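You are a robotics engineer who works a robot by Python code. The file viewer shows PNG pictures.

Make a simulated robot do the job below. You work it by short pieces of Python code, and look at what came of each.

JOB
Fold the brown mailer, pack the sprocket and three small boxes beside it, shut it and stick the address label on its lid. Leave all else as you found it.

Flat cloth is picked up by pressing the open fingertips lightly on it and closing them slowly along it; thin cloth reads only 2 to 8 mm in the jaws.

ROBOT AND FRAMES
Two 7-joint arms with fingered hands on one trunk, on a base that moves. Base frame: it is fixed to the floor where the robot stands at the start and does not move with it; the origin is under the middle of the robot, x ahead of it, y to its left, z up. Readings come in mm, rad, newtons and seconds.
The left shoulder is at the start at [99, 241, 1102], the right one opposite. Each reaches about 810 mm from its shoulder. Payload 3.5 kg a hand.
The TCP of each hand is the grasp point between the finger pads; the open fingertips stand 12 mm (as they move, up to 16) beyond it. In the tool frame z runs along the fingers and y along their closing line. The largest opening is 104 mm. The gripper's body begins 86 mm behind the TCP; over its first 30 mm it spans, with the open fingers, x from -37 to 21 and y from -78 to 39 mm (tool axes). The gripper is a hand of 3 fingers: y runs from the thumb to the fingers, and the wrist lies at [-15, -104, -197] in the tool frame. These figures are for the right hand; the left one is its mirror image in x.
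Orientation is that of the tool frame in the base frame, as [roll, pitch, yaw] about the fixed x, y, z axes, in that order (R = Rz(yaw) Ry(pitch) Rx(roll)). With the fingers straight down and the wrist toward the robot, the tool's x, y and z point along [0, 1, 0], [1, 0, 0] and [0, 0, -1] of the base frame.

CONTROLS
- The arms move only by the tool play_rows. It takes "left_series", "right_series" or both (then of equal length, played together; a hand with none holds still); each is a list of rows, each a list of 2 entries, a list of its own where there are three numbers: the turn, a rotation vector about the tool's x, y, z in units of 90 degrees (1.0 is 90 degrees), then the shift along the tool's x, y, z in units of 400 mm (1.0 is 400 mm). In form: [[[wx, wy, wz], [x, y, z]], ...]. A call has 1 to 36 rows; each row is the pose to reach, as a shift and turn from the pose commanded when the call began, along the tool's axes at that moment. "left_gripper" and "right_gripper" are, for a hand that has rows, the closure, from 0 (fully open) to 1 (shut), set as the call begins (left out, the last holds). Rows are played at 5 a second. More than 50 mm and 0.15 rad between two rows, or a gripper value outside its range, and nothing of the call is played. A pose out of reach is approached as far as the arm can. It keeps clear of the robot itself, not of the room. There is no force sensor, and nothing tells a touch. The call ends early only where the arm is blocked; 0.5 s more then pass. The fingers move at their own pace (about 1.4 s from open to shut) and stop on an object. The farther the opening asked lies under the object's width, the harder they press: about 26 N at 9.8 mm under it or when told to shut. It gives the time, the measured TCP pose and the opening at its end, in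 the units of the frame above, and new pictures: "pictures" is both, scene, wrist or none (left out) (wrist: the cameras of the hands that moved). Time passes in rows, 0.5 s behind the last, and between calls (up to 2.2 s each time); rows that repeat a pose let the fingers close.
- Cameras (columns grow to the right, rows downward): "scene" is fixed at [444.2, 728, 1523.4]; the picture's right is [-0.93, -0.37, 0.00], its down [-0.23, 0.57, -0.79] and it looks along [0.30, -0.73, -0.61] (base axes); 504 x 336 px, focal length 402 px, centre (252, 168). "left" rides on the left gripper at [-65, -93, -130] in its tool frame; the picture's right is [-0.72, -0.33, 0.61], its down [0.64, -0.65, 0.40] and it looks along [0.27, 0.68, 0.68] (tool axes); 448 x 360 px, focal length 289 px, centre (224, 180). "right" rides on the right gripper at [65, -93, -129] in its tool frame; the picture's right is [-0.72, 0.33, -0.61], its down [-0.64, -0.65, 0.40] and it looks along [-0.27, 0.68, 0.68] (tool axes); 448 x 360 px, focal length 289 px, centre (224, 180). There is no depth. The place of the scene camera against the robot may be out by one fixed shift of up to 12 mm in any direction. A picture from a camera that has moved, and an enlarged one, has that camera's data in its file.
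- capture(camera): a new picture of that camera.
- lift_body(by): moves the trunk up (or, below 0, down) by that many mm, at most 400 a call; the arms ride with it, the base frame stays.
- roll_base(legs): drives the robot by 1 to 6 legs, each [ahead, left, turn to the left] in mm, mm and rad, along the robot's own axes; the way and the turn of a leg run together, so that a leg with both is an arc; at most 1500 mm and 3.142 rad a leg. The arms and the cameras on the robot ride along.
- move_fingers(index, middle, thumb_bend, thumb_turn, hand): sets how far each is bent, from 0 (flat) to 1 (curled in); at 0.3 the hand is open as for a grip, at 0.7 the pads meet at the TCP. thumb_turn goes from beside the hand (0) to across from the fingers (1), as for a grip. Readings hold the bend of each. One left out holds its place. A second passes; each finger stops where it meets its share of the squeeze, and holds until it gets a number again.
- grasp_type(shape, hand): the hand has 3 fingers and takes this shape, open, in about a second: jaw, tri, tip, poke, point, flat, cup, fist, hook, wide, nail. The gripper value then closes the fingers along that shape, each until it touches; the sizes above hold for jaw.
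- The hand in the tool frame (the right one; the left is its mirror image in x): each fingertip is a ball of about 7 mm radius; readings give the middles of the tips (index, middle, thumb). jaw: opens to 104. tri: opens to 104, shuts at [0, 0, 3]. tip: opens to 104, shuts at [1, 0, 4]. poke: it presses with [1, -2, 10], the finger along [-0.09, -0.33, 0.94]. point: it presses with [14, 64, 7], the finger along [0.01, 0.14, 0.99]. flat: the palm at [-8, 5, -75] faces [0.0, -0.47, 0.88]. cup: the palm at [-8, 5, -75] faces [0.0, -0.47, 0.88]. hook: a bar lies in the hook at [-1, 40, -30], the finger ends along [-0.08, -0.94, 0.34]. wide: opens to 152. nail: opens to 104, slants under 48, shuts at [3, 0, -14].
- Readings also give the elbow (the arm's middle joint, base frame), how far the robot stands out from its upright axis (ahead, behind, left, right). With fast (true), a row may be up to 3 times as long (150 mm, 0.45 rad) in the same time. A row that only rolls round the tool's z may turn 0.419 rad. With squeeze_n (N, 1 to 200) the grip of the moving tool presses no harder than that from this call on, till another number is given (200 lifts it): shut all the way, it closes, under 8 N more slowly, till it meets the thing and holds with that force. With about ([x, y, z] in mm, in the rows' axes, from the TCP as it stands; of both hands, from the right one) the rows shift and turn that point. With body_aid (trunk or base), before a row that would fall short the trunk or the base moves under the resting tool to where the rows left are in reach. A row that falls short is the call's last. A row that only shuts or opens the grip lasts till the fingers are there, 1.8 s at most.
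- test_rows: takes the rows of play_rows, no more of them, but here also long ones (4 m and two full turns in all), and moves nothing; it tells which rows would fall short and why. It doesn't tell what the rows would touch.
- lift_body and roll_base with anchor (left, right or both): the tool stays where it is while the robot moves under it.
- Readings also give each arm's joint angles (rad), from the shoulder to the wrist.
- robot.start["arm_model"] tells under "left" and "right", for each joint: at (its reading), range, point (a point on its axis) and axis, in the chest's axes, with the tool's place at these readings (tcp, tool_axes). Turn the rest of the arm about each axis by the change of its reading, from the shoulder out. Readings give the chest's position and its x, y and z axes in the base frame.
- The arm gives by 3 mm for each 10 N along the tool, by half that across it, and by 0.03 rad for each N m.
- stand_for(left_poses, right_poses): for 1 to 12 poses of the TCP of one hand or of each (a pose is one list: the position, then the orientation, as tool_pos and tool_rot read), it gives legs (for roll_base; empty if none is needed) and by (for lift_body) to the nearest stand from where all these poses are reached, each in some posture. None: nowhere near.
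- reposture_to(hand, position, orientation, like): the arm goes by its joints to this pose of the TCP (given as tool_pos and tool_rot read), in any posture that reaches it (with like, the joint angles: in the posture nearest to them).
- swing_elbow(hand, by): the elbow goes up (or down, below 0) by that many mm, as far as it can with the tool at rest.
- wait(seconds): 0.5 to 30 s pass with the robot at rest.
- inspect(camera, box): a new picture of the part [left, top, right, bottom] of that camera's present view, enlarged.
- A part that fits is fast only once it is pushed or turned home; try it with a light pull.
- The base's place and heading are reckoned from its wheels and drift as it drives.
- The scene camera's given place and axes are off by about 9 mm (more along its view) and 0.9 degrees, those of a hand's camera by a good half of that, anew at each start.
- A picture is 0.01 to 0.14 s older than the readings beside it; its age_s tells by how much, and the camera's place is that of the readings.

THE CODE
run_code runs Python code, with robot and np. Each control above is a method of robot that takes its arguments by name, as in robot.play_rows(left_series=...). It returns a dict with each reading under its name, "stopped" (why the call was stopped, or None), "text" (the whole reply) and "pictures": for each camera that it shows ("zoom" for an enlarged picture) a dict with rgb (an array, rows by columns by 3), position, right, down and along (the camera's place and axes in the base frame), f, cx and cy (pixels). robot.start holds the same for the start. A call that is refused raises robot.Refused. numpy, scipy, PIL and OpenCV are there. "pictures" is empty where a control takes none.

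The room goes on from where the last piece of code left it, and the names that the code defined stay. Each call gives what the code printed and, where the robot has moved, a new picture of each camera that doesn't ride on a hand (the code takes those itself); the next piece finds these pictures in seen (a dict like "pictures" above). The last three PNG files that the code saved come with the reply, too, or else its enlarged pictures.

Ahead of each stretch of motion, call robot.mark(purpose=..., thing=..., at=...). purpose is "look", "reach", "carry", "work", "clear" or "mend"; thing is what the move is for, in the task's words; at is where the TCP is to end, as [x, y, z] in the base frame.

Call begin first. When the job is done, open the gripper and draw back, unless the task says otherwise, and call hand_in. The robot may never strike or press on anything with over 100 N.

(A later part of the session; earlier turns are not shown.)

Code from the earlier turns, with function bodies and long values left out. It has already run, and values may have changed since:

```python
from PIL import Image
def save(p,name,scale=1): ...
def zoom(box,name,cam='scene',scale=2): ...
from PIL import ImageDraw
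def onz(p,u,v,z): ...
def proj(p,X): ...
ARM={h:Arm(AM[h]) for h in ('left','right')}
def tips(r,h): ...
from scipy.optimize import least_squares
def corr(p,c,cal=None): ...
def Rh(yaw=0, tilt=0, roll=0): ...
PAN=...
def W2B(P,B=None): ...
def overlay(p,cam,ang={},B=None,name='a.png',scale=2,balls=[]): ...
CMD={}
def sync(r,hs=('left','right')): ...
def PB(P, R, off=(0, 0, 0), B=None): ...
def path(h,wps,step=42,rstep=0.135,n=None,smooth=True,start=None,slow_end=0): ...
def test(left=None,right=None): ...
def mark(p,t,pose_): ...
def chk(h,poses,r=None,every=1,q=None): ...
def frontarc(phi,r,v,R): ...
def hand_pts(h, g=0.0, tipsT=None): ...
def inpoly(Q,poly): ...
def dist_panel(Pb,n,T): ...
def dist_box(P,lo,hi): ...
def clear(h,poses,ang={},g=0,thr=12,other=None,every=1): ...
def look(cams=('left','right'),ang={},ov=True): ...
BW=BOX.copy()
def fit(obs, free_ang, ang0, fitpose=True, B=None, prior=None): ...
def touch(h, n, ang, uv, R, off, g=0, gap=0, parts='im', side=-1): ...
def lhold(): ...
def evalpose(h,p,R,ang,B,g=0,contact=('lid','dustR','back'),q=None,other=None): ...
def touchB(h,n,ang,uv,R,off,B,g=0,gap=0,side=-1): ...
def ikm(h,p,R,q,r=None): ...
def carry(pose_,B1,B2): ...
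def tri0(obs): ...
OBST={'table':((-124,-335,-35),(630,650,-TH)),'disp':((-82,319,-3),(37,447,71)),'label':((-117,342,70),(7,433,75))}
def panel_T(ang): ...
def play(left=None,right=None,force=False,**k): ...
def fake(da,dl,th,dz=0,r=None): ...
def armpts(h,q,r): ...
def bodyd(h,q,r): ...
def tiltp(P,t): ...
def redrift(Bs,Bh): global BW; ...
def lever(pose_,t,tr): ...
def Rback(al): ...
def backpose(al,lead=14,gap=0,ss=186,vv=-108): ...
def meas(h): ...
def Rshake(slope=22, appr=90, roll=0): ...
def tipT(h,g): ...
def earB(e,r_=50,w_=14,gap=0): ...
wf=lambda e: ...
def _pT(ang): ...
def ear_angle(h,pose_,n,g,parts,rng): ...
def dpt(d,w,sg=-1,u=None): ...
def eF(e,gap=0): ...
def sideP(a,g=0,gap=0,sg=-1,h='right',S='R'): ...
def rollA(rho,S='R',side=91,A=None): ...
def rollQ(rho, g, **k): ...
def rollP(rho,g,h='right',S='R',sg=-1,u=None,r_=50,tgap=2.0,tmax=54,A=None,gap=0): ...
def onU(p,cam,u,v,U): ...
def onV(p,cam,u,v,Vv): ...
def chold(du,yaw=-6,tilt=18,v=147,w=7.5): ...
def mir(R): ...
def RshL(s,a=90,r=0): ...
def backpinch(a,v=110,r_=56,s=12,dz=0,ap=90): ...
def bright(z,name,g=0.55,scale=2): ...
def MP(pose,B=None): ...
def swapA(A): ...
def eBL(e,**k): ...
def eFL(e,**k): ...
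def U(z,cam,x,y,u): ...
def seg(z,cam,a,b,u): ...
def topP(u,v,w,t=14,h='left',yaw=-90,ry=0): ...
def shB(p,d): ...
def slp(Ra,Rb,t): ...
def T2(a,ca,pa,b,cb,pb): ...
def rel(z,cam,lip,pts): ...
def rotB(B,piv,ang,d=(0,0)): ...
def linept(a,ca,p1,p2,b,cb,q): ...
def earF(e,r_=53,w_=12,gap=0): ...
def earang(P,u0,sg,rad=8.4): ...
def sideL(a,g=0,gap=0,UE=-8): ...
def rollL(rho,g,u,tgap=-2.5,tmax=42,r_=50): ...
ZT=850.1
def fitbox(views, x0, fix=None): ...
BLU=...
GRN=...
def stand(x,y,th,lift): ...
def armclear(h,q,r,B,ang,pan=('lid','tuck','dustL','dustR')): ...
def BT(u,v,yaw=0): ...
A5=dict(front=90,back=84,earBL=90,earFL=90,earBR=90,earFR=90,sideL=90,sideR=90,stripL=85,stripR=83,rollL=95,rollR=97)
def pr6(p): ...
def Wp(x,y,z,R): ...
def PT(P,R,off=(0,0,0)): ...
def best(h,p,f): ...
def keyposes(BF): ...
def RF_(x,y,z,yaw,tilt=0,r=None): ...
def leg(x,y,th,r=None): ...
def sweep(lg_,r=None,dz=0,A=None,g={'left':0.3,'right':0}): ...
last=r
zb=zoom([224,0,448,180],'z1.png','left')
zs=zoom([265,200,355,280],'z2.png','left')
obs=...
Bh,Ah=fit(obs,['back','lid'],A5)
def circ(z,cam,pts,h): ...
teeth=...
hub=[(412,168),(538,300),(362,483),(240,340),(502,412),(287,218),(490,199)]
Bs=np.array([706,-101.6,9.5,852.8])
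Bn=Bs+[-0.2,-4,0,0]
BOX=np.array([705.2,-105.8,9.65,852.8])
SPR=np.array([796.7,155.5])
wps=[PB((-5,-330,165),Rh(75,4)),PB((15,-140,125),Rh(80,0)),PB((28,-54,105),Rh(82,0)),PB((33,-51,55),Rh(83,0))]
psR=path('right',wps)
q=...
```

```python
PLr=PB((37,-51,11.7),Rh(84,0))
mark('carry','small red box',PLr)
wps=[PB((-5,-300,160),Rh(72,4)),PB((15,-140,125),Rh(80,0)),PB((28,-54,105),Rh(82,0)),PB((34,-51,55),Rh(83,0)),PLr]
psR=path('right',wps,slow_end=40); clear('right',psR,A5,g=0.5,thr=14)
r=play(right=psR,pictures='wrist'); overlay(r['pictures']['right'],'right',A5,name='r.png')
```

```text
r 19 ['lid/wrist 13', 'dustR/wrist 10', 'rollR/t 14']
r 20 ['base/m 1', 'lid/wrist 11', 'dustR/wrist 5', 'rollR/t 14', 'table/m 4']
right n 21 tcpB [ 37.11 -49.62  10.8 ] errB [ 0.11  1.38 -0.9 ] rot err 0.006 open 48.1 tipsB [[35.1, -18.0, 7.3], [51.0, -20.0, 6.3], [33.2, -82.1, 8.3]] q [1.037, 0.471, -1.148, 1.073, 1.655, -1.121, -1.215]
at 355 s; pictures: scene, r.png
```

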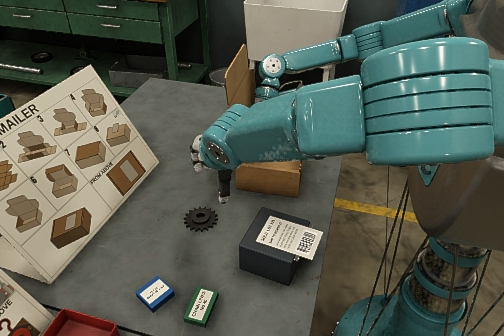

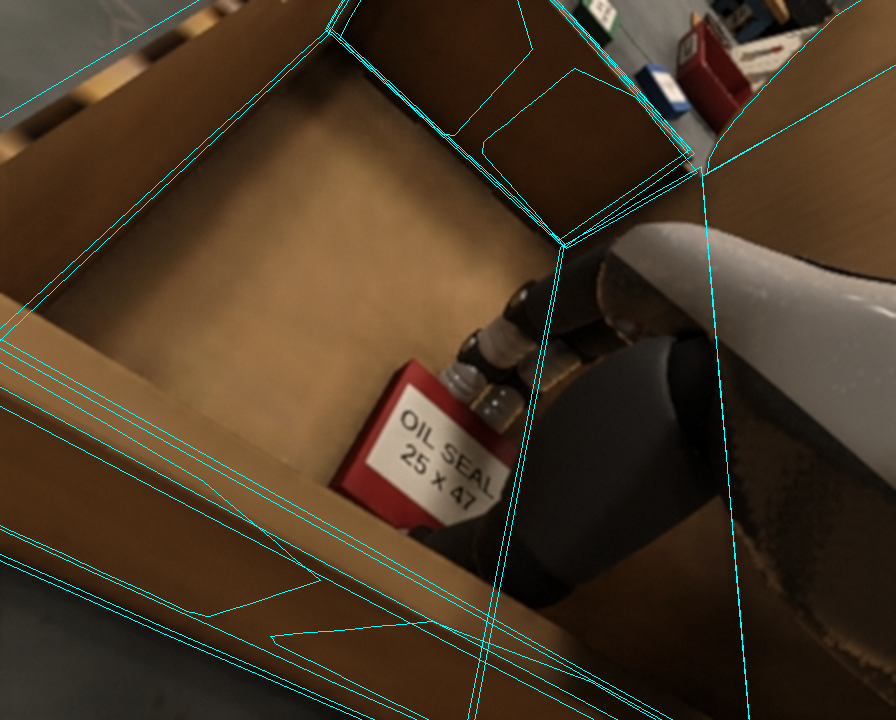

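```python
WR=PB((-10,-235,175),Rh(60,8))
mark('clear','small red box',WR)
r=play(right=[CMD['right']],rg=0.36)
ps=path('right',[PB((31,-50,55),Rh(83,0)),PB((22,-56,110),Rh(80,0)),WR]); clear('right',ps,A5,g=0.36,thr=14)
r=play(right=ps,pictures='wrist'); overlay(r['pictures']['right'],'right',A5,name='r.png')
GS=Wp(SPR[0],SPR[1],ZT+5.2+11,Rh(-30,0)); PS=(GS[0]+[-4,4,45],Rh(-32,2))
psL=path('left',[PS]); test(left=psL)
q=last['left_joint angles']
for i,p_ in enumerate(psL):
    q,m=ikm('left',*p_,q,last); print(i,np.round(W2B(p_[0])),np.round(q,2),round(m,2),round(armclear('left',q,last,BOX,A5)))
```

```text
right n 1 tcpB [ 37.53 -49.49  10.7 ] errB [ 0.53  1.51 -1.  ] rot err 0.006 open 66.1 tipsB [[36.6, -9.4, 6.5], [53.0, -10.6, 7.3], [32.9, -88.4, 7.3]] q [1.035, 0.473, -1.148, 1.075, 1.655, -1.117, -1.215]
r 0 ['rollR/t 13']
r 1 ['rollR/t 13']
right n 8 tcpB [  -8.17 -234.75  174.4 ] errB [ 1.83  0.25 -0.6 ] rot err 0.004 open 66.7 tipsB [[6.2, -197.2, 176.6], [21.3, -205.3, 176.3], [-28.4, -269.7, 166.0]] q [1.007, 1.147, -0.902, 1.552, 1.939, -1.121, -0.96]
TEST 4 0 every row is in reach
left fingertips at the last pose, as now bent (base frame): [[826.0, 131.0, 909.0], [835.0, 146.0, 909.0], [756.0, 183.0, 907.0]]
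0 [ 89. 296. 151.] [ 2.11  0.76 -2.54  1.72 -1.05  0.17  2.88] 0.03 218
1 [103. 280. 120.] [ 2.01  0.65 -2.54  1.62 -1.07  0.12  2.97] 0.03 183
2 [117. 263.  89.] [ 1.92  0.54 -2.54  1.49 -1.    0.1   2.97] -1 148
3 [131. 247.  59.] [ 1.82  0.43 -2.54  1.35 -0.93  0.09  2.97] -1 114
at 359 s; pictures: scene, r.png
```

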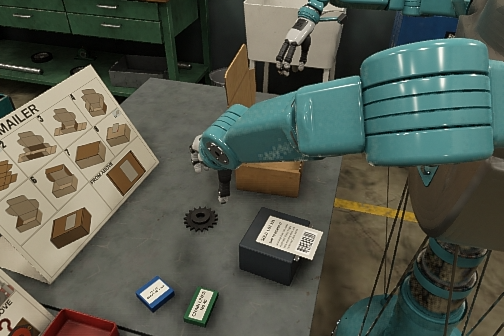

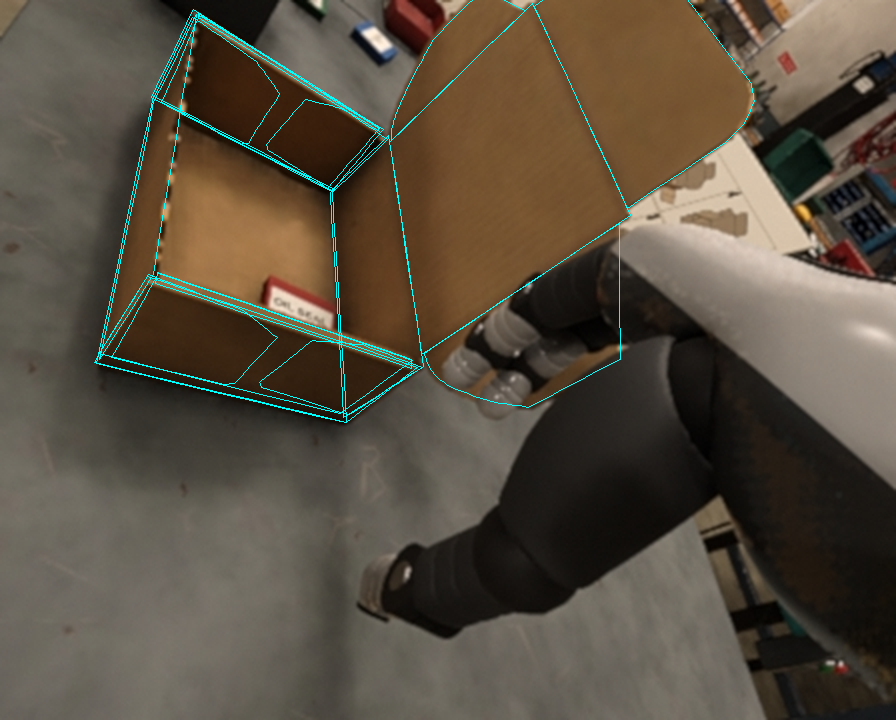

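```python
def fkw(h,q,r=None):
    r=last if r is None else r
    C=np.array(r['chest position']);CA=np.array(r['chest axes']).T; U_,_,Vt=np.linalg.svd(CA);CA=U_@Vt
    o=ARM[h].fk(q); return C+CA@o[0],CA@o[1]
print(fkw('left',last['left_joint angles']),meas('left'))
PS=(GS[0]+[-8,6,62],Rh(-32,2))
m,bd,qg=best('left',PS,last); print(m,qg)
q0=np.array(last['left_joint angles'])
pp=[fkw('left',q0+(qg-q0)*t) for t in np.linspace(0,1,11)]
for p_,t in zip(pp,np.linspace(0,1,11)): print(np.round(W2B(p_[0])),round(p_[0][2]-ZT),round(armclear('left',q0+(qg-q0)*t,last,BOX,A5)))
clear('left',pp,A5,g=0.3,thr=70)
```

```text
(array([ 726.7 ,  214.33, 1034.83]), array([[ 0.65,  0.75,  0.11],
       [ 0.76, -0.65, -0.09],
       [ 0.  ,  0.14, -0.99]])) (array([ 727.4,  215.2, 1034.7]), array([[ 0.65,  0.75,  0.11],
       [ 0.76, -0.65, -0.09],
       [ 0.  ,  0.14, -0.99]]))
1.0211401606274269 [ 0.97  0.62 -0.98  1.43  1.02 -0.95 -0.01]
[ 75. 312. 182.] 185 254
[101. 261. 201.] 204 227
[128. 224. 221.] 224 203
[155. 201. 237.] 240 181
[179. 192. 245.] 247 163
[199. 197. 239.] 242 148
[210. 209. 219.] 222 136
[209. 224. 188.] 191 127
[194. 237. 149.] 152 121
[165. 246. 110.] 112 119
[127. 250.  75.] 78 122
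l 1 ['dustL/i 50']
l 2 ['dustL/i 60']
l 3 ['dustL/t 62']
l 9 ['dustL/palm1 63']
l 10 ['dustL/palm1 52', 'table/t 67']
at 359 s; pictures: none, as the robot has not moved
```

```python
mark('reach','sprocket',GS)
x=pr6(PS); print(x)
r=robot.reposture_to(hand='left',position=x[:3],orientation=x[3:],like=[float(a) for a in qg]); last=r; print(r['stopped'],r['left_tool_pos'],r['left_joint angles'],r['right_tool_pos']); sync(r,['left'])
p=robot.capture(camera='left')['pictures']['left']; save(p,'l.png',2)
c=corr(p,'left'); u0=proj(c,np.r_[SPR,ZT+5]); print(u0)
zs=zoom([int(u0[0]-85),int(u0[1]-70),int(u0[0]+85),int(u0[1]+70)],'z2.png','left'); bright(zs,'z2.png',0.6)
```

```text
[788.7, 161.5, 928.3000000000001, 3.106686068549907, 0.0, 1.0122909661567114]
None [788.9, 161.7, 928.9] [0.963, 0.614, -0.965, 1.429, 1.012, -0.956, -0.007] [736.0, -338.5, 1027.5]
[285.19 257.62]
at 363 s; pictures: scene, l.png, z2.png
```

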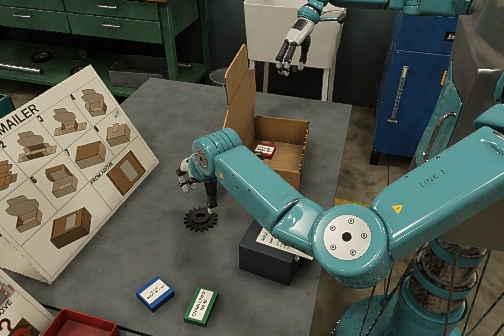

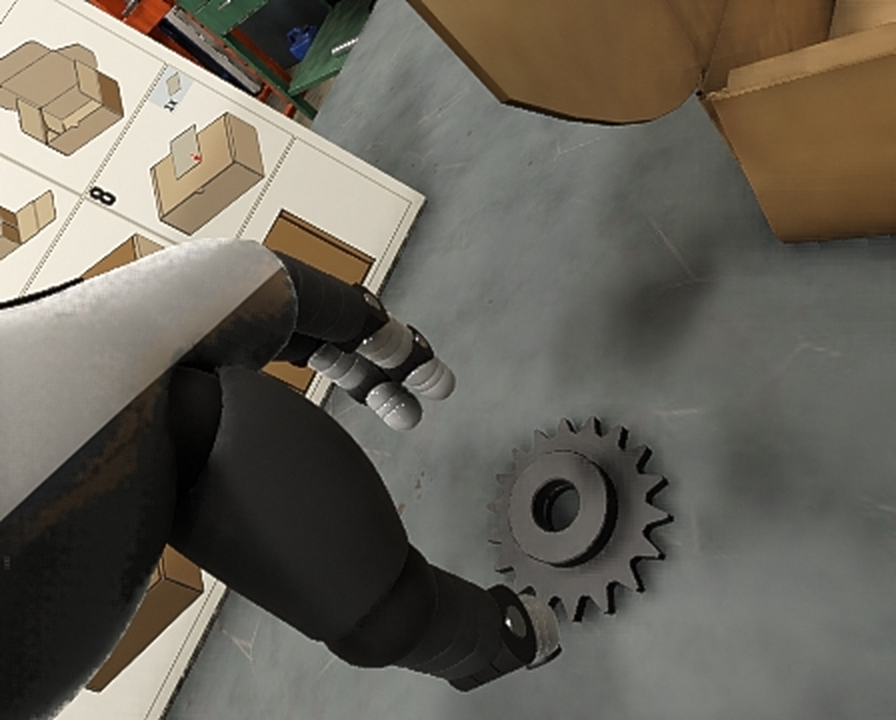

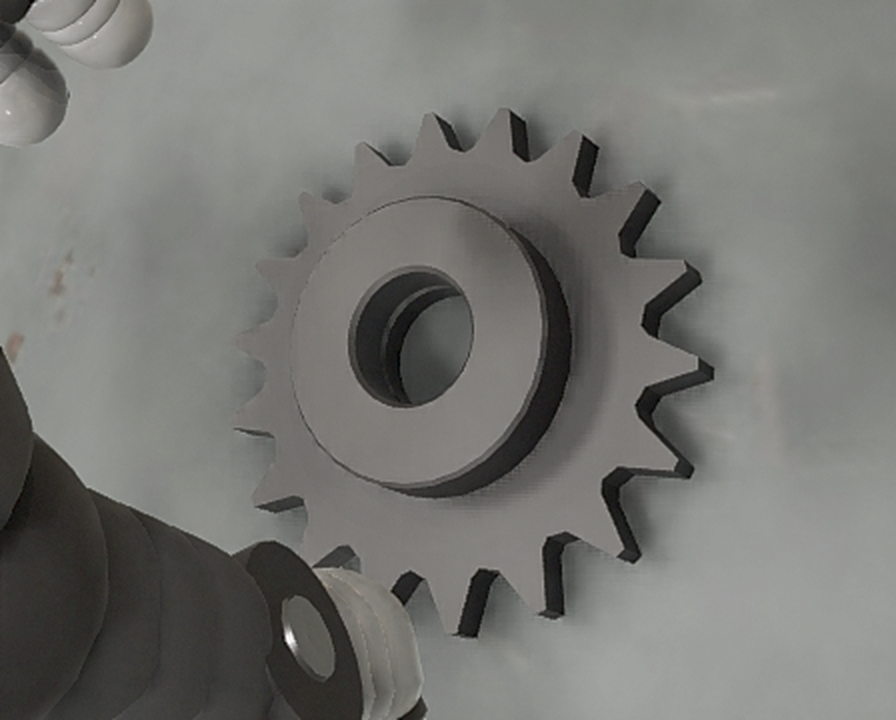

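```python
teeth2=[(430,113),(503,109),(576,131),(639,183),(684,261),(697,357),(678,459),(623,549),(543,611),(452,631),(253,502),(234,426),(235,343),(256,264),(303,193),(361,143)]
hub2=[(432,196),(546,330),(408,488),(292,352),(510,435),(330,245),(510,229),(330,460)]
for h in (4,5.2,6.5): print('teeth',h,circ(zs,'left',teeth2,h))
for h in (13,14.5,16): print('hub',h,circ(zs,'left',hub2,h))
```

```text
teeth 4 (array([799.65, 154.32,  40.27]), np.float64(0.294843142663602))
teeth 5.2 (array([798.9 , 154.33,  40.04]), np.float64(0.29313265321255244))
teeth 6.5 (array([798.08, 154.33,  39.79]), np.float64(0.2912796230850745))
hub 13 (array([799.51, 154.41,  22.1 ]), np.float64(0.4320521614997581))
hub 14.5 (array([798.53, 154.42,  21.93]), np.float64(0.4287765289187462))
hub 16 (array([797.55, 154.43,  21.76]), np.float64(0.42550089616230125))
at 363 s; pictures: none, as the robot has not moved
```

```python
SPR=np.array([798.2,154.6]); Rg=Rh(-32,1.5)
GS=(np.r_[SPR,ZT+15.0]-Rg@np.array([1.5,0.3,0]),Rg)
mark('reach','sprocket',GS)
ps=path('left',[(GS[0]+[0,0,22],Rg),GS],step=25,slow_end=25); r=play(left=ps,lg=0.44)
print(tips(r,'left')-np.r_[SPR,ZT])
r=play(left=[GS],lg=1,squeeze_n=20,pictures='wrist'); print(tips(r,'left')-np.r_[SPR,ZT]); save(r['pictures']['left'],'l.png',2)
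zs=zoom([150,150,330,330],'z2.png','left'); bright(zs,'z2.png',0.6)
```

```text
left n 4 tcpB [135.51 237.95  16.1 ] errB [ 1.39 -2.25  3.81] rot err 0.006 open 55.4 tipsB [[157.7, 209.8, 13.1], [170.3, 222.7, 13.0], [110.2, 260.4, 12.6]] q [0.915, 0.508, -0.99, 1.229, 0.998, -0.824, -0.108]
[[ 27.32 -27.14  15.82]
 [ 37.53 -12.29  15.73]
 [-27.98  14.79  15.33]]
left n 1 tcpB [134.09 238.6   15.2 ] errB [-0.02 -1.61  2.91] rot err 0.004 open 40.9 tipsB [[150.3, 216.4, 12.1], [161.1, 229.9, 11.6], [110.1, 259.2, 11.6]] q [0.916, 0.511, -0.99, 1.23, 0.998, -0.831, -0.106]
[[ 18.86 -21.85  14.79]
 [ 27.32  -6.74  14.27]
 [-27.91  13.55  14.26]]
at 365 s; pictures: scene, l.png, z2.png
```

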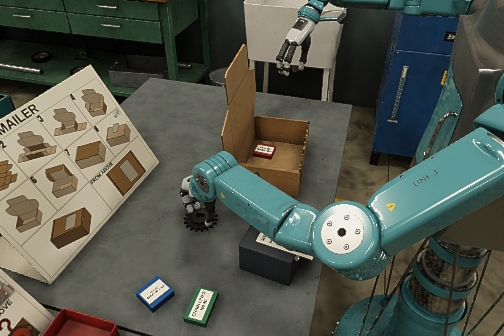

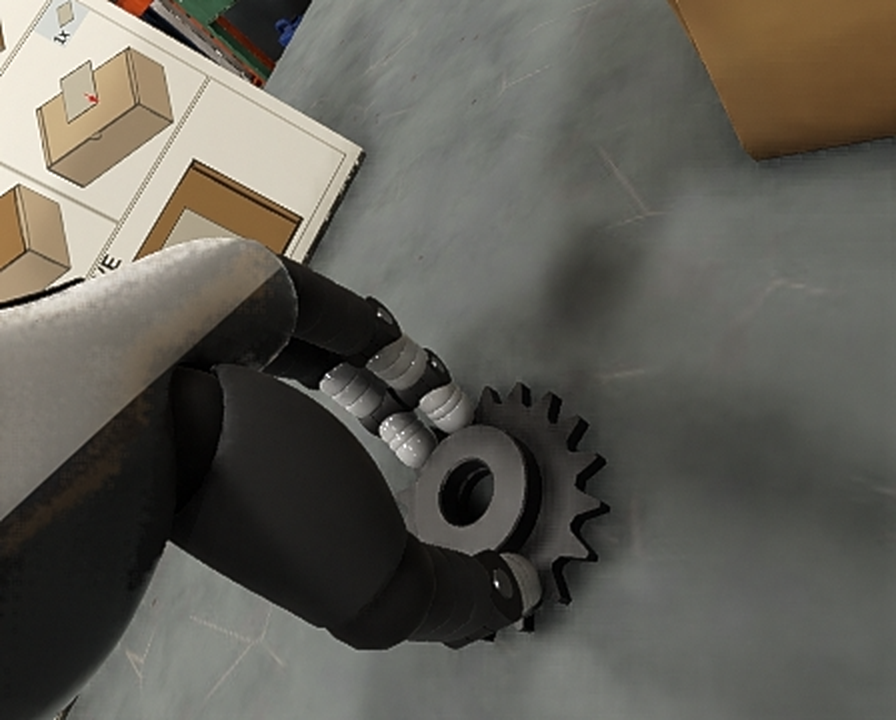

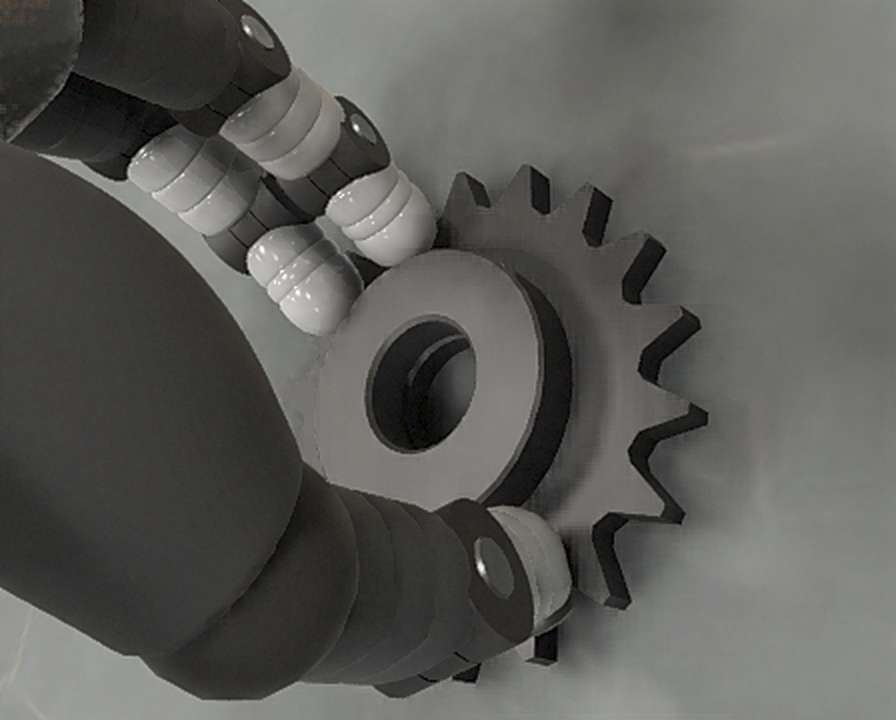

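```python
PLs=PB((30,47,17.0),Rh(-75,1.5),off=(1.5,0,0))
mark('carry','sprocket',PLs)
p1=(GS[0]+[-6,3,40],Rh(-34,1.5))
ps=path('left',[p1],step=20); r=play(left=ps,pictures='wrist'); save(r['pictures']['left'],'l.png',2)
wps=[PB((85,245,95),Rh(-52,1.5)),PB((20,205,115),Rh(-66,1.5)),PB((12,120,115),Rh(-72,1.5)),PB((21,52,105),Rh(-75,1.5)),PB((27,47,55),Rh(-75,1.5),off=(1.5,0,0)),PLs]
psL=path('left',wps,step=36,slow_end=50); test(left=psL); clear('left',psL,A5,g=0.58,thr=25,other=([CMD['right']],0.36))
def objclear(ps,pts,A=None,thr=15):
    T=panel_T(A5 if A is None else A)
    for i,(p,R) in enumerate(ps):
        Pw=p+pts@R.T; ds={n:dist_panel(W2B(Pw),n,T).min() for n in PAN}; ds.update({n:dist_box(W2B(Pw,BW),*b).min() for n,b in OBST.items()})
        o=['%s %.0f'%(n,d) for n,d in ds.items() if d<thr]
        if o: print('obj',i,o)
a=np.linspace(0,2*np.pi,24); objclear(psL,np.c_[1.5+40*np.cos(a),40*np.sin(a),0*a+16],thr=22)
q=last['left_joint angles']
for i,p_ in enumerate(psL):
    q,m=ikm('left',*p_,q,last); print(i,np.round(W2B(p_[0])),np.round(q,2),round(m,2),round(armclear('left',q,last,BOX,A5)))
```

```text
left n 3 tcpB [127.45 244.29  52.4 ] errB [-1.25  0.12  0.11] rot err 0.006 open 23.1 tipsB [[137.3, 227.2, 49.0], [149.4, 239.0, 49.2], [113.0, 257.3, 49.1]] q [0.937, 0.576, -0.969, 1.356, 1.035, -0.909, -0.099]
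TEST 13 0 every row is in reach
left fingertips at the last pose, as now bent (base frame): [[723.0, -65.0, 866.0], [739.0, -58.0, 866.0], [720.0, -45.0, 866.0]]
l 1 ['dustL/i 24']
l 2 ['dustL/m 19']
l 3 ['dustL/m 25']
l 7 ['stripL/t 23', 'rollL/t 25']
l 10 ['back/m 23', 'lid/m 23', 'earBL/t 25', 'stripL/t 23', 'rollL/t 21']
l 11 ['base/t 16', 'back/m 20', 'lid/m 22', 'earBL/t 22', 'stripL/t 20', 'rollL/t 19', 'table/t 19']
l 12 ['base/t 6', 'back/m 18', 'lid/m 21', 'earBL/t 21', 'sideL/t 25', 'stripL/t 20', 'rollL/t 19', 'table/t 9']
obj 2 ['disp 21']
obj 5 ['stripL 21']
obj 6 ['sideL 22', 'stripL 21', 'rollL 22']
obj 7 ['earBL 21', 'sideL 19', 'stripL 17', 'rollL 19']
obj 8 ['lid 22']
obj 9 ['back 15']
obj 10 ['back 10']
obj 11 ['base 10', 'back 7', 'table 13']
obj 12 ['base 0', 'back 5', 'table 3']
0 [107. 246.  78.] [ 0.95  0.64 -0.96  1.48  1.09 -0.98 -0.11] 1.03 128
1 [ 80. 244.  97.] [ 0.95  0.71 -0.96  1.61  1.15 -1.02 -0.14] 0.9 145
2 [ 51. 234. 108.] [ 0.94  0.75 -0.97  1.73  1.18 -1.04 -0.15] 0.79 154
3 [ 25. 215. 114.] [ 0.95  0.74 -1.    1.81  1.2  -1.07 -0.16] 0.71 153
4 [ 17. 183. 115.] [ 0.98  0.67 -1.03  1.79  1.2  -1.08 -0.18] 0.73 135
5 [ 14. 150. 115.] [ 1.02  0.58 -1.07  1.75  1.17 -1.09 -0.16] 0.77 117
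6 [ 12. 116. 115.] [ 1.05  0.49 -1.11  1.69  1.16 -1.09 -0.16] 0.82 103
7 [ 14.  83. 113.] [ 1.08  0.39 -1.14  1.6   1.14 -1.08 -0.16] 0.79 84
8 [ 21.  52. 105.] [ 1.1   0.29 -1.17  1.47  1.15 -1.06 -0.21] 0.69 56
9 [24. 47. 72.] [ 1.06  0.26 -1.2   1.39  1.14 -0.99 -0.26] 0.66 47
10 [27. 46. 44.] [ 1.03  0.24 -1.21  1.32  1.14 -0.94 -0.32] 0.64 31
11 [28. 46. 27.] [ 1.01  0.22 -1.21  1.27  1.14 -0.9  -0.36] 0.62 24
12 [29. 47. 17.] [ 0.99  0.21 -1.21  1.24  1.14 -0.89 -0.39] 0.61 22
at 367 s; pictures: scene, l.png
```

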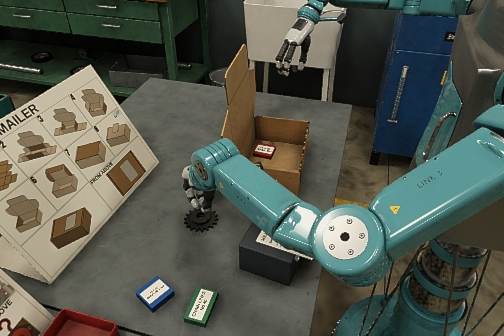

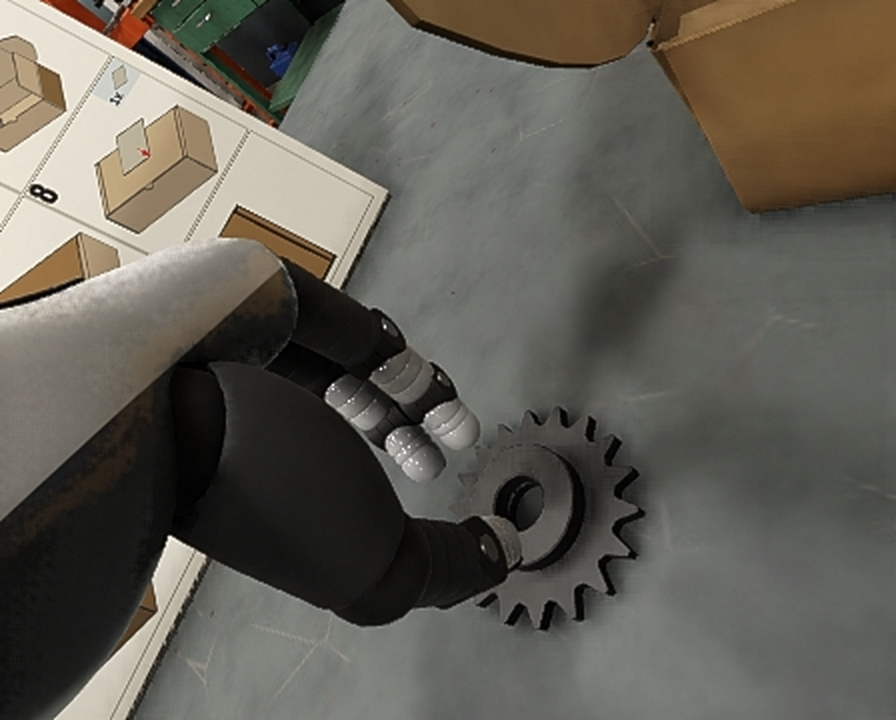

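```python
zg=zs
t3=[(461,172),(526,164),(588,184),(643,231),(681,306),(691,405),(666,510),(609,598),(529,654)]
h3=[(452,250),(515,277),(541,375),(520,455),(360,291),(326,345),(317,420),(485,499)]
for h in (4,5.2,6.5,7.5,8.5): print('teeth',h,circ(zg,'left',t3,h))
for h in (13,14.5,16,17,18): print('hub',h,circ(zg,'left',h3,h))
z4=zoom([215,190,345,325],'z2.png','left'); bright(z4,'z2.png',0.6)
im=Image.fromarray(((zg['rgb']/255.)**0.6*255).astype('uint8')).resize((896,720),Image.LANCZOS); d=ImageDraw.Draw(im); c=corr(zg,'left')
for X in np.array([[18.86,-21.85,14.79],[27.32,-6.74,14.27],[-27.91,13.55,14.26]])+np.r_[798.2,154.6,ZT]:
    uv=proj(c,X)*2; rr=7*c['f']/((X-c['position'])@c['along'])*2; d.ellipse([uv[0]-rr,uv[1]-rr,uv[0]+rr,uv[1]+rr],outline=(255,0,0))
im.save('z1.png'); print(last['text'])
```

```text
teeth 4 (array([798.7 , 153.59,  40.47]), np.float64(0.3443431466083595))
teeth 5.2 (array([797.72, 153.53,  40.14]), np.float64(0.3415503503578634))
teeth 6.5 (array([796.67, 153.46,  39.79]), np.float64(0.3385248208305853))
teeth 7.5 (array([795.85, 153.41,  39.51]), np.float64(0.33619749031277024))
teeth 8.5 (array([795.03, 153.36,  39.24]), np.float64(0.3338701596833573))
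hub 13 (array([798.92, 153.8 ,  22.21]), np.float64(0.7475616386128792))
hub 14.5 (array([797.62, 153.72,  21.97]), np.float64(0.7394918885025525))
hub 16 (array([796.32, 153.63,  21.73]), np.float64(0.731422138446888))
hub 17 (array([795.45, 153.58,  21.57]), np.float64(0.7260423043294466))
hub 18 (array([794.58, 153.52,  21.41]), np.float64(0.7206624710401037))
clock: 366.3
left_tool_pos: [789.9, 156.4, 905.2]
left_tool_rot: [3.11, 0.001, 0.974]
left_opening: 23.1
left_shape: jaw
left_bend: [0.6, 0.61, 0.6, 1.0]
left_fingertips: [[-5.5, 18.8, 4.0], [11.4, 19.4, 3.8], [-0.6, -19.5, 2.7]]
left_joint angles: [0.937, 0.576, -0.969, 1.356, 1.035, -0.909, -0.099]
left_elbow: [453.0, 349.3, 1108.6]
right_tool_pos: [735.5, -338.2, 1027.9]
right_tool_rot: [3.003, 0.001, 2.79]
right_opening: 66.7
right_shape: jaw
right_bend: [0.44, 0.45, 0.45, 0.99]
right_fingertips: [[6.2, 39.6, 3.3], [-10.9, 40.1, 3.7], [0.2, -41.2, 2.7]]
right_joint angles: [1.021, 1.15, -0.923, 1.553, 1.944, -1.115, -0.962]
right_elbow: [435.2, -546.3, 1200.7]
left joints allow a turn about the tool's z of: [0.873, -2.269]
trunk travel left (down, up): [-367.0, 387.0]
robot x, y, heading: [225.0, -53.6, 0.075]
stands out: [638.0, 240.0, 463.0, 574.0]
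chest position: [250.8, -53.9, 1272.9]
chest axes: [[0.9939, 0.0762, -0.0798], [-0.0765, 0.9971, 0.0], [0.0796, 0.0061, 0.9968]]
at 367 s; pictures: z2.png, z1.png
```

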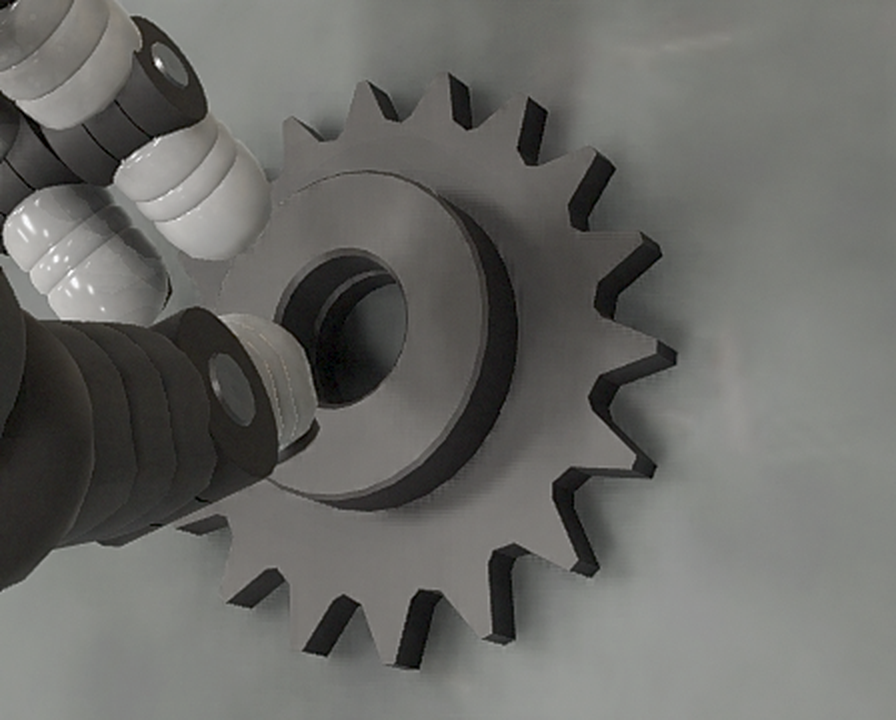

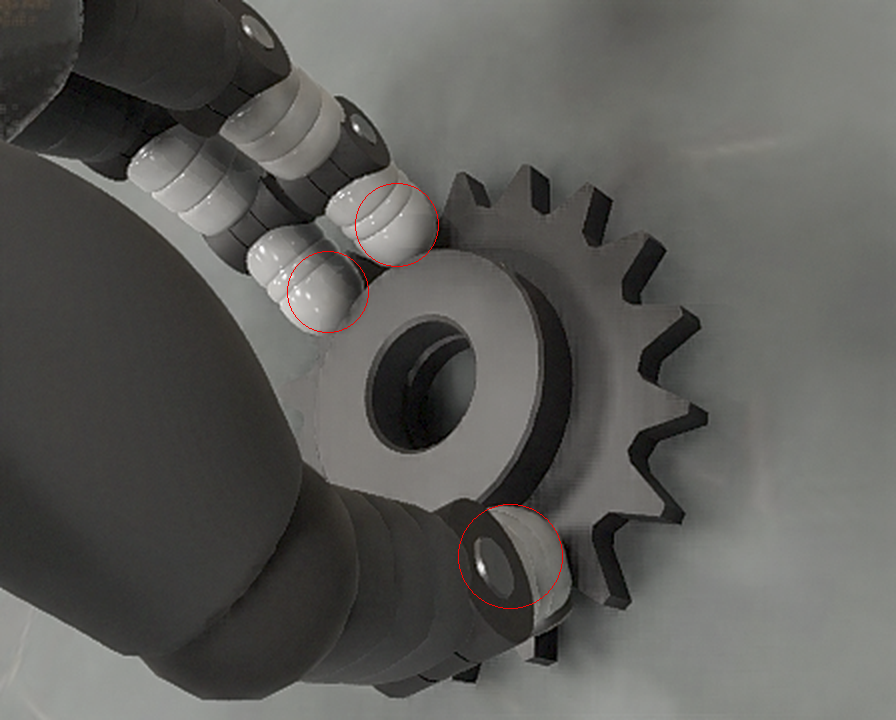

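```python
t4=[(289,116),(363,81),(444,73),(526,97),(594,147),(641,233),(657,341),(634,460),(572,569),(484,636),(387,663),(303,651),(227,601)]
h4=[(360,171),(440,197),(487,310),(455,425),(335,500),(285,196)]
for h in (5.2,6.4): print('teeth',h,circ(z4,'left',t4,h))
for h in (14.5,15.7): print('hub',h,circ(z4,'left',h4,h))
def tang(z,pts,cen):
    c=corr(z,'left'); P=np.array([onz(c,x/2,y/2,ZT+6.4)[:2] for x,y in pts])-cen; return (np.degrees(np.arctan2(P[:,1],P[:,0]))%20).round(1)
print(tang(zg,t3,circ(zg,'left',t3,6.4)[0][:2]),tang(z4,t4,circ(z4,'left',t4,6.4)[0][:2]))
bore=[(348,250),(406,315),(335,406),(290,290),(385,380),(390,265)]
print('bore',circ(z4,'left',bore,15.7))
zz=zoom([195,190,275,290],'z1.png','left'); bright(zz,'z1.png',0.7)
zz=zoom([160,135,250,215],'z2.png','scene'); bright(zz,'z2.png',0.6)
zz=zoom([140,250,250,345],'z3.png','right'); bright(zz,'z3.png',0.6)
```

```text
teeth 5.2 (array([796.69, 155.61,  40.02]), np.float64(0.2997005958172636))
teeth 6.4 (array([795.86, 155.62,  39.76]), np.float64(0.2977164268420438))
hub 14.5 (array([796.49, 155.76,  22.01]), np.float64(0.19938075550325252))
hub 15.7 (array([795.62, 155.77,  21.86]), np.float64(0.19798936369814157))
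[ 0.5  1.   1.5  1.5  1.4  0.7  0.3  0.4 20. ] [19.6 20.   0.  19.4  0.6  1.   1.2  0.6 19.4 19.5 19.6  1.5  1.4]
bore (array([795.42, 155.47,  10.27]), np.float64(0.29258827676029675))
at 367 s; pictures: z1.png, z2.png, z3.png
```

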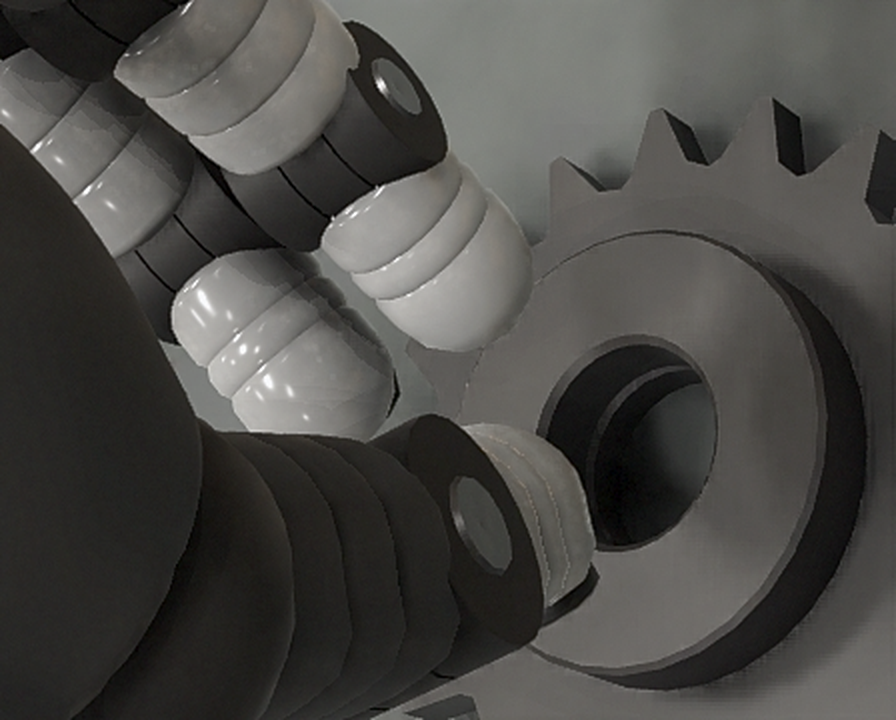

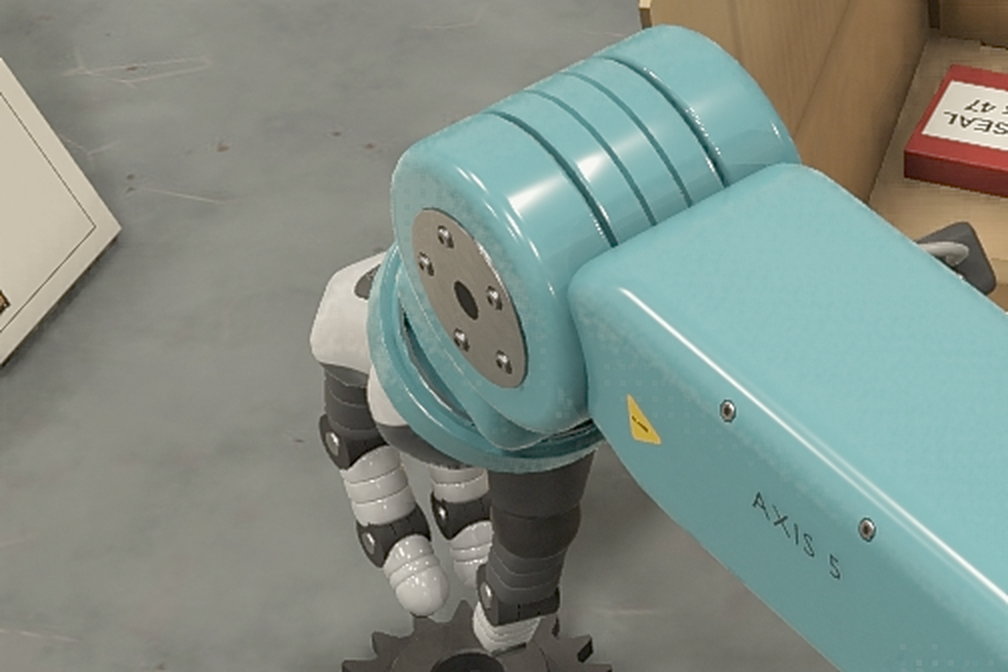

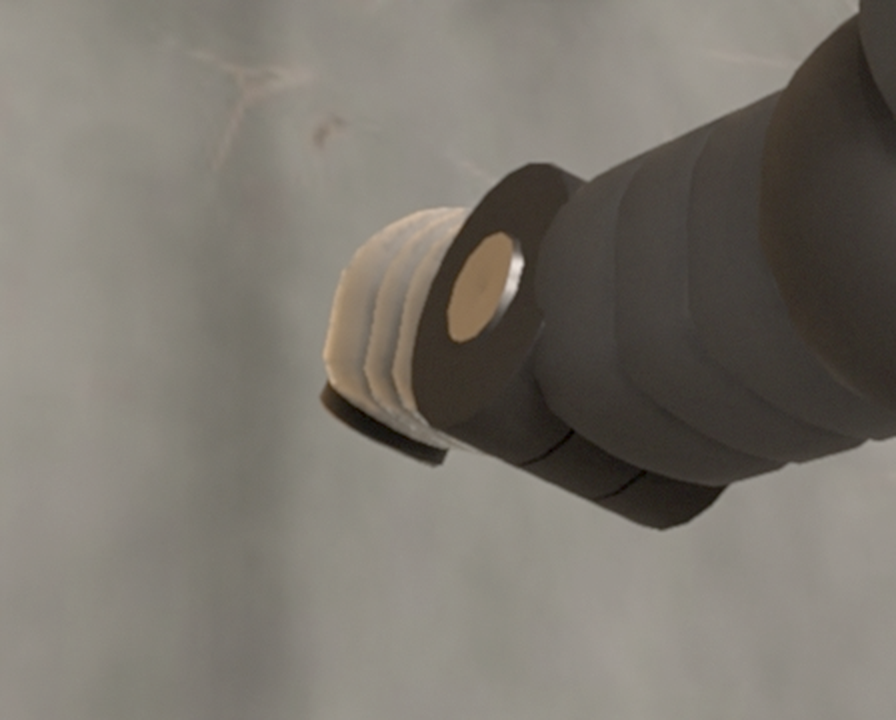

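```python
SPR=np.array([796.3,155.2]); Rg=Rh(-33,1.3)
GS=(np.r_[SPR,ZT+17.4]-Rg@np.array([1.8,-0.3,0]),Rg)
mark('mend','sprocket',GS)
ps=path('left',[(GS[0]+[0,0,24],Rg),(GS[0]+[0,0,6],Rg),GS],step=8,smooth=False); print(len(ps)); r=play(left=ps,lg=0.44)
print(tips(r,'left')-np.r_[SPR,ZT], np.array(r['left_tool_pos'])-GS[0])
```

```text
5
left n 5 tcpB [132.39 241.12  14.1 ] errB [-0.17  0.61 -0.61] rot err 0.007 open 56.8 tipsB [[153.9, 212.9, 10.7], [165.9, 224.9, 10.3], [105.7, 266.1, 10.9]] q [0.909, 0.515, -0.983, 1.234, 1.014, -0.834, -0.145]
[[ 24.98 -25.31  13.41]
 [ 34.76 -11.52  12.98]
 [-31.48  19.03  13.63]] [-0.27  0.57 -0.61]
at 368 s; pictures: scene
```

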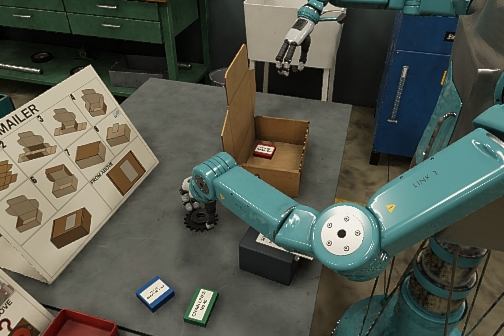

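```python
G2=(GS[0]+[0.3,-0.5,-0.6],Rg)
r=play(left=[G2]*5,lg=1,squeeze_n=12,pictures='wrist'); print(tips(r,'left')-np.r_[SPR,ZT], np.array(r['left_tool_pos'])-G2[0],r['left_fingertips'],r['clock'])
zs=zoom([150,150,330,330],'z2.png','left'); bright(zs,'z2.png',0.6)
```

```text
left n 5 tcpB [132.32 240.12  14.3 ] errB [-0.45  0.15  0.19] rot err 0.005 open 43.2 tipsB [[147.7, 218.0, 11.5], [160.0, 230.9, 11.3], [107.0, 263.8, 10.5]] q [0.909, 0.513, -0.983, 1.232, 1.018, -0.836, -0.145]
[[ 17.94 -21.28  14.22]
 [ 27.96  -6.57  14.01]
 [-29.79  16.98  13.18]] [-0.47  0.07  0.19] [[-5.7, 26.2, 3.4], [12.1, 26.5, 3.6], [0.1, -34.7, 3.0]] 370.1
at 370 s; pictures: scene, z2.png
```

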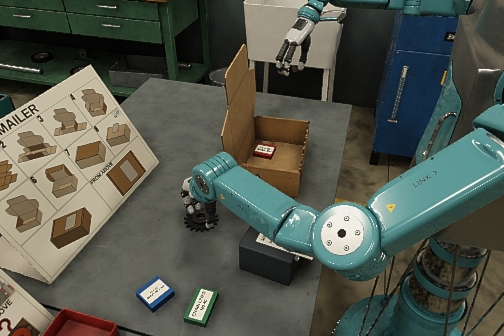

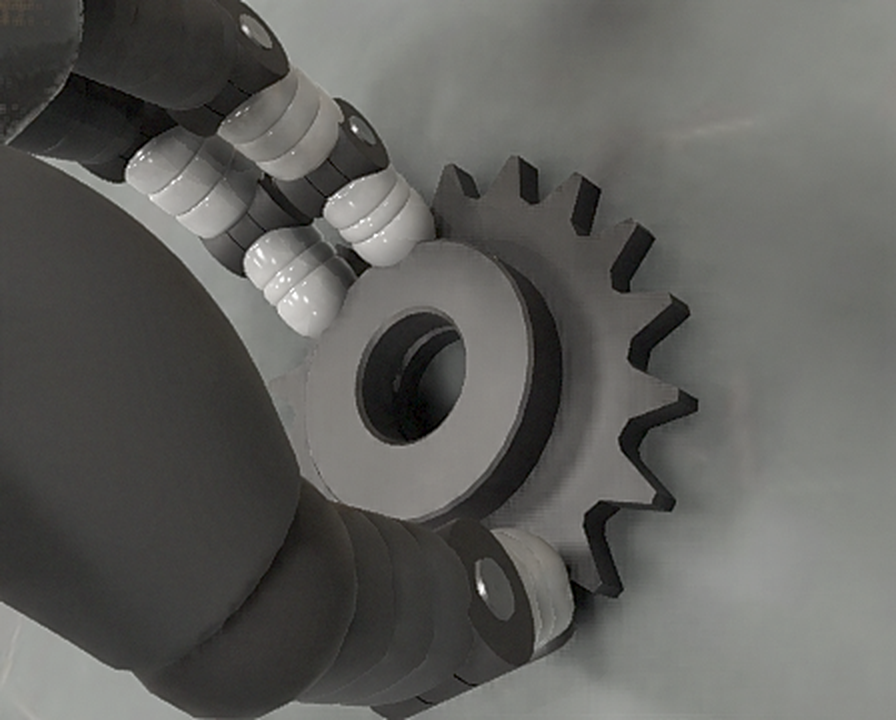

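```python
G3=(G2[0]+[0,0,1.6],Rg)
r=play(left=[G3]*3,pictures='wrist'); print(tips(r,'left')-np.r_[SPR,ZT], np.array(r['left_tool_pos'])-G3[0],r['left_fingertips'],r['clock'])
zs=zoom([150,150,330,330],'z2.png','left'); bright(zs,'z2.png',0.6)
```

```text
left n 3 tcpB [132.65 239.66  14.8 ] errB [-0.13 -0.31 -0.91] rot err 0.004 open 42.9 tipsB [[148.1, 217.6, 12.1], [160.4, 230.5, 11.9], [107.3, 263.2, 10.9]] q [0.909, 0.513, -0.981, 1.234, 1.016, -0.836, -0.143]
[[ 18.4  -21.63  14.78]
 [ 28.38  -6.89  14.57]
 [-29.44  16.48  13.61]] [-0.07 -0.33 -0.91] [[-5.7, 26.2, 3.4], [12.1, 26.5, 3.6], [0.1, -34.7, 3.0]] 370.9
at 371 s; pictures: scene, z2.png
```

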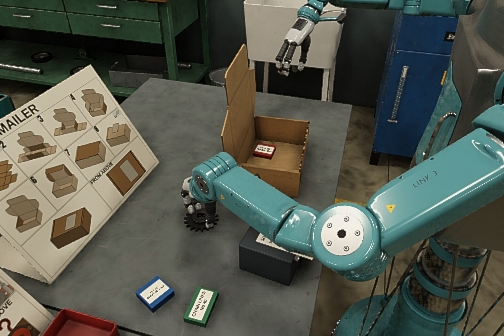

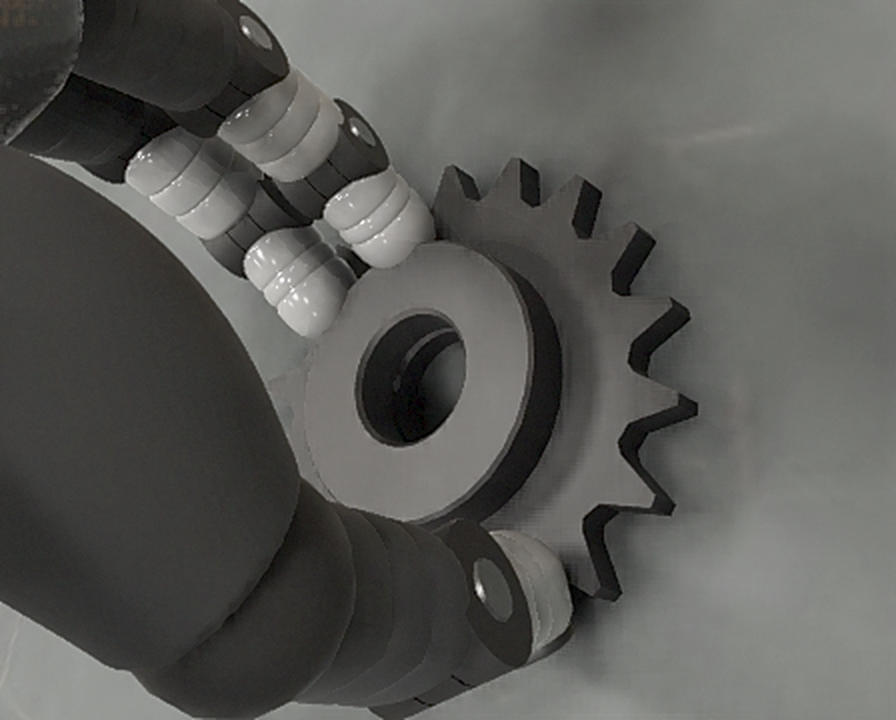

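```python
Rg=Rh(-33,1.0); SPR=np.array([796.0,155.2])
G4=(np.r_[SPR,ZT+17.5]-Rg@np.array([1.8,-1.0,0]),Rg)
up=(G4[0]+[0,0,3],Rg)
r=play(left=[G2,up,up,G4],lg=0.53); print(tips(r,'left')-np.r_[SPR,ZT], np.array(r['left_tool_pos'])-G4[0],r['left_fingertips'],r['clock'])
zs=zoom([150,150,330,330],'z2.png','left'); bright(zs,'z2.png',0.6)
```

```text
left n 4 tcpB [132.64 240.16  15.6 ] errB [-0.15  0.08  0.78] rot err 0.003 open 48.0 tipsB [[149.8, 215.6, 11.7], [160.8, 229.2, 12.8], [106.8, 265.5, 11.4]] q [0.911, 0.511, -0.983, 1.234, 1.009, -0.843, -0.14]
[[ 20.71 -23.37  14.44]
 [ 29.26  -8.05  15.53]
 [-29.99  18.6   14.13]] [-0.16  0.05  0.78] [[-6.4, 29.2, 4.4], [11.1, 28.0, 3.3], [1.0, -36.2, 3.5]] 372.1
at 372 s; pictures: scene, z2.png
```

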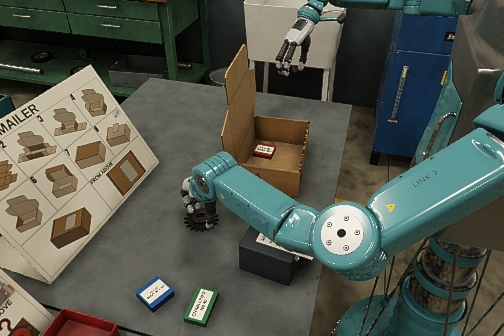

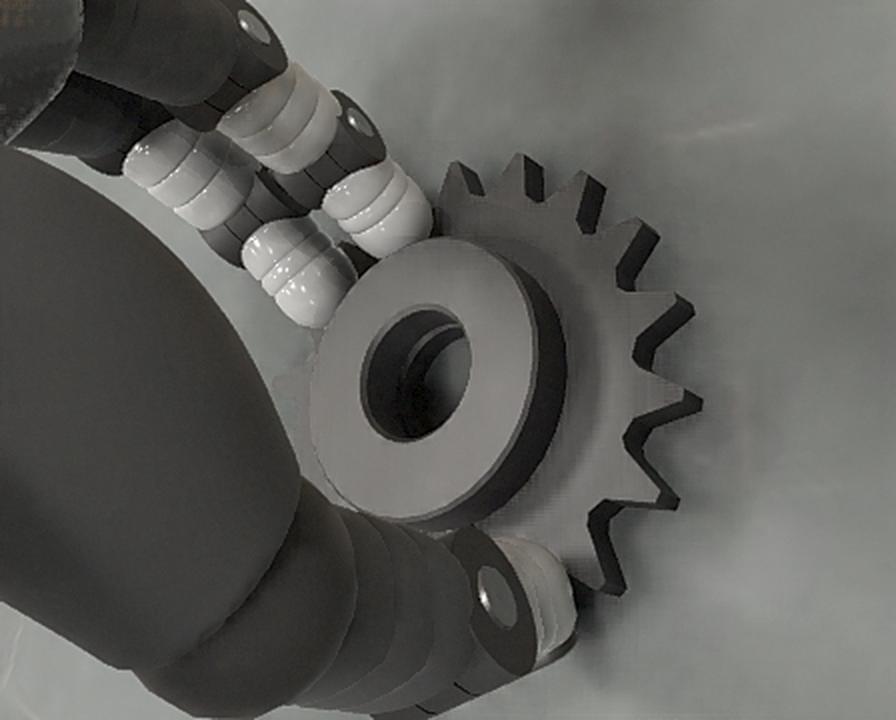

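```python
z1=zoom([240,270,315,330],'z1.png','left'); bright(z1,'z1.png',0.5)
z2=zoom([170,185,240,240],'z2.png','scene'); bright(z2,'z2.png',0.5)
print(last['left_bend'])
```

```text
[0.53, 0.54, 0.49, 1.0]
at 372 s; pictures: z1.png, z2.png
```

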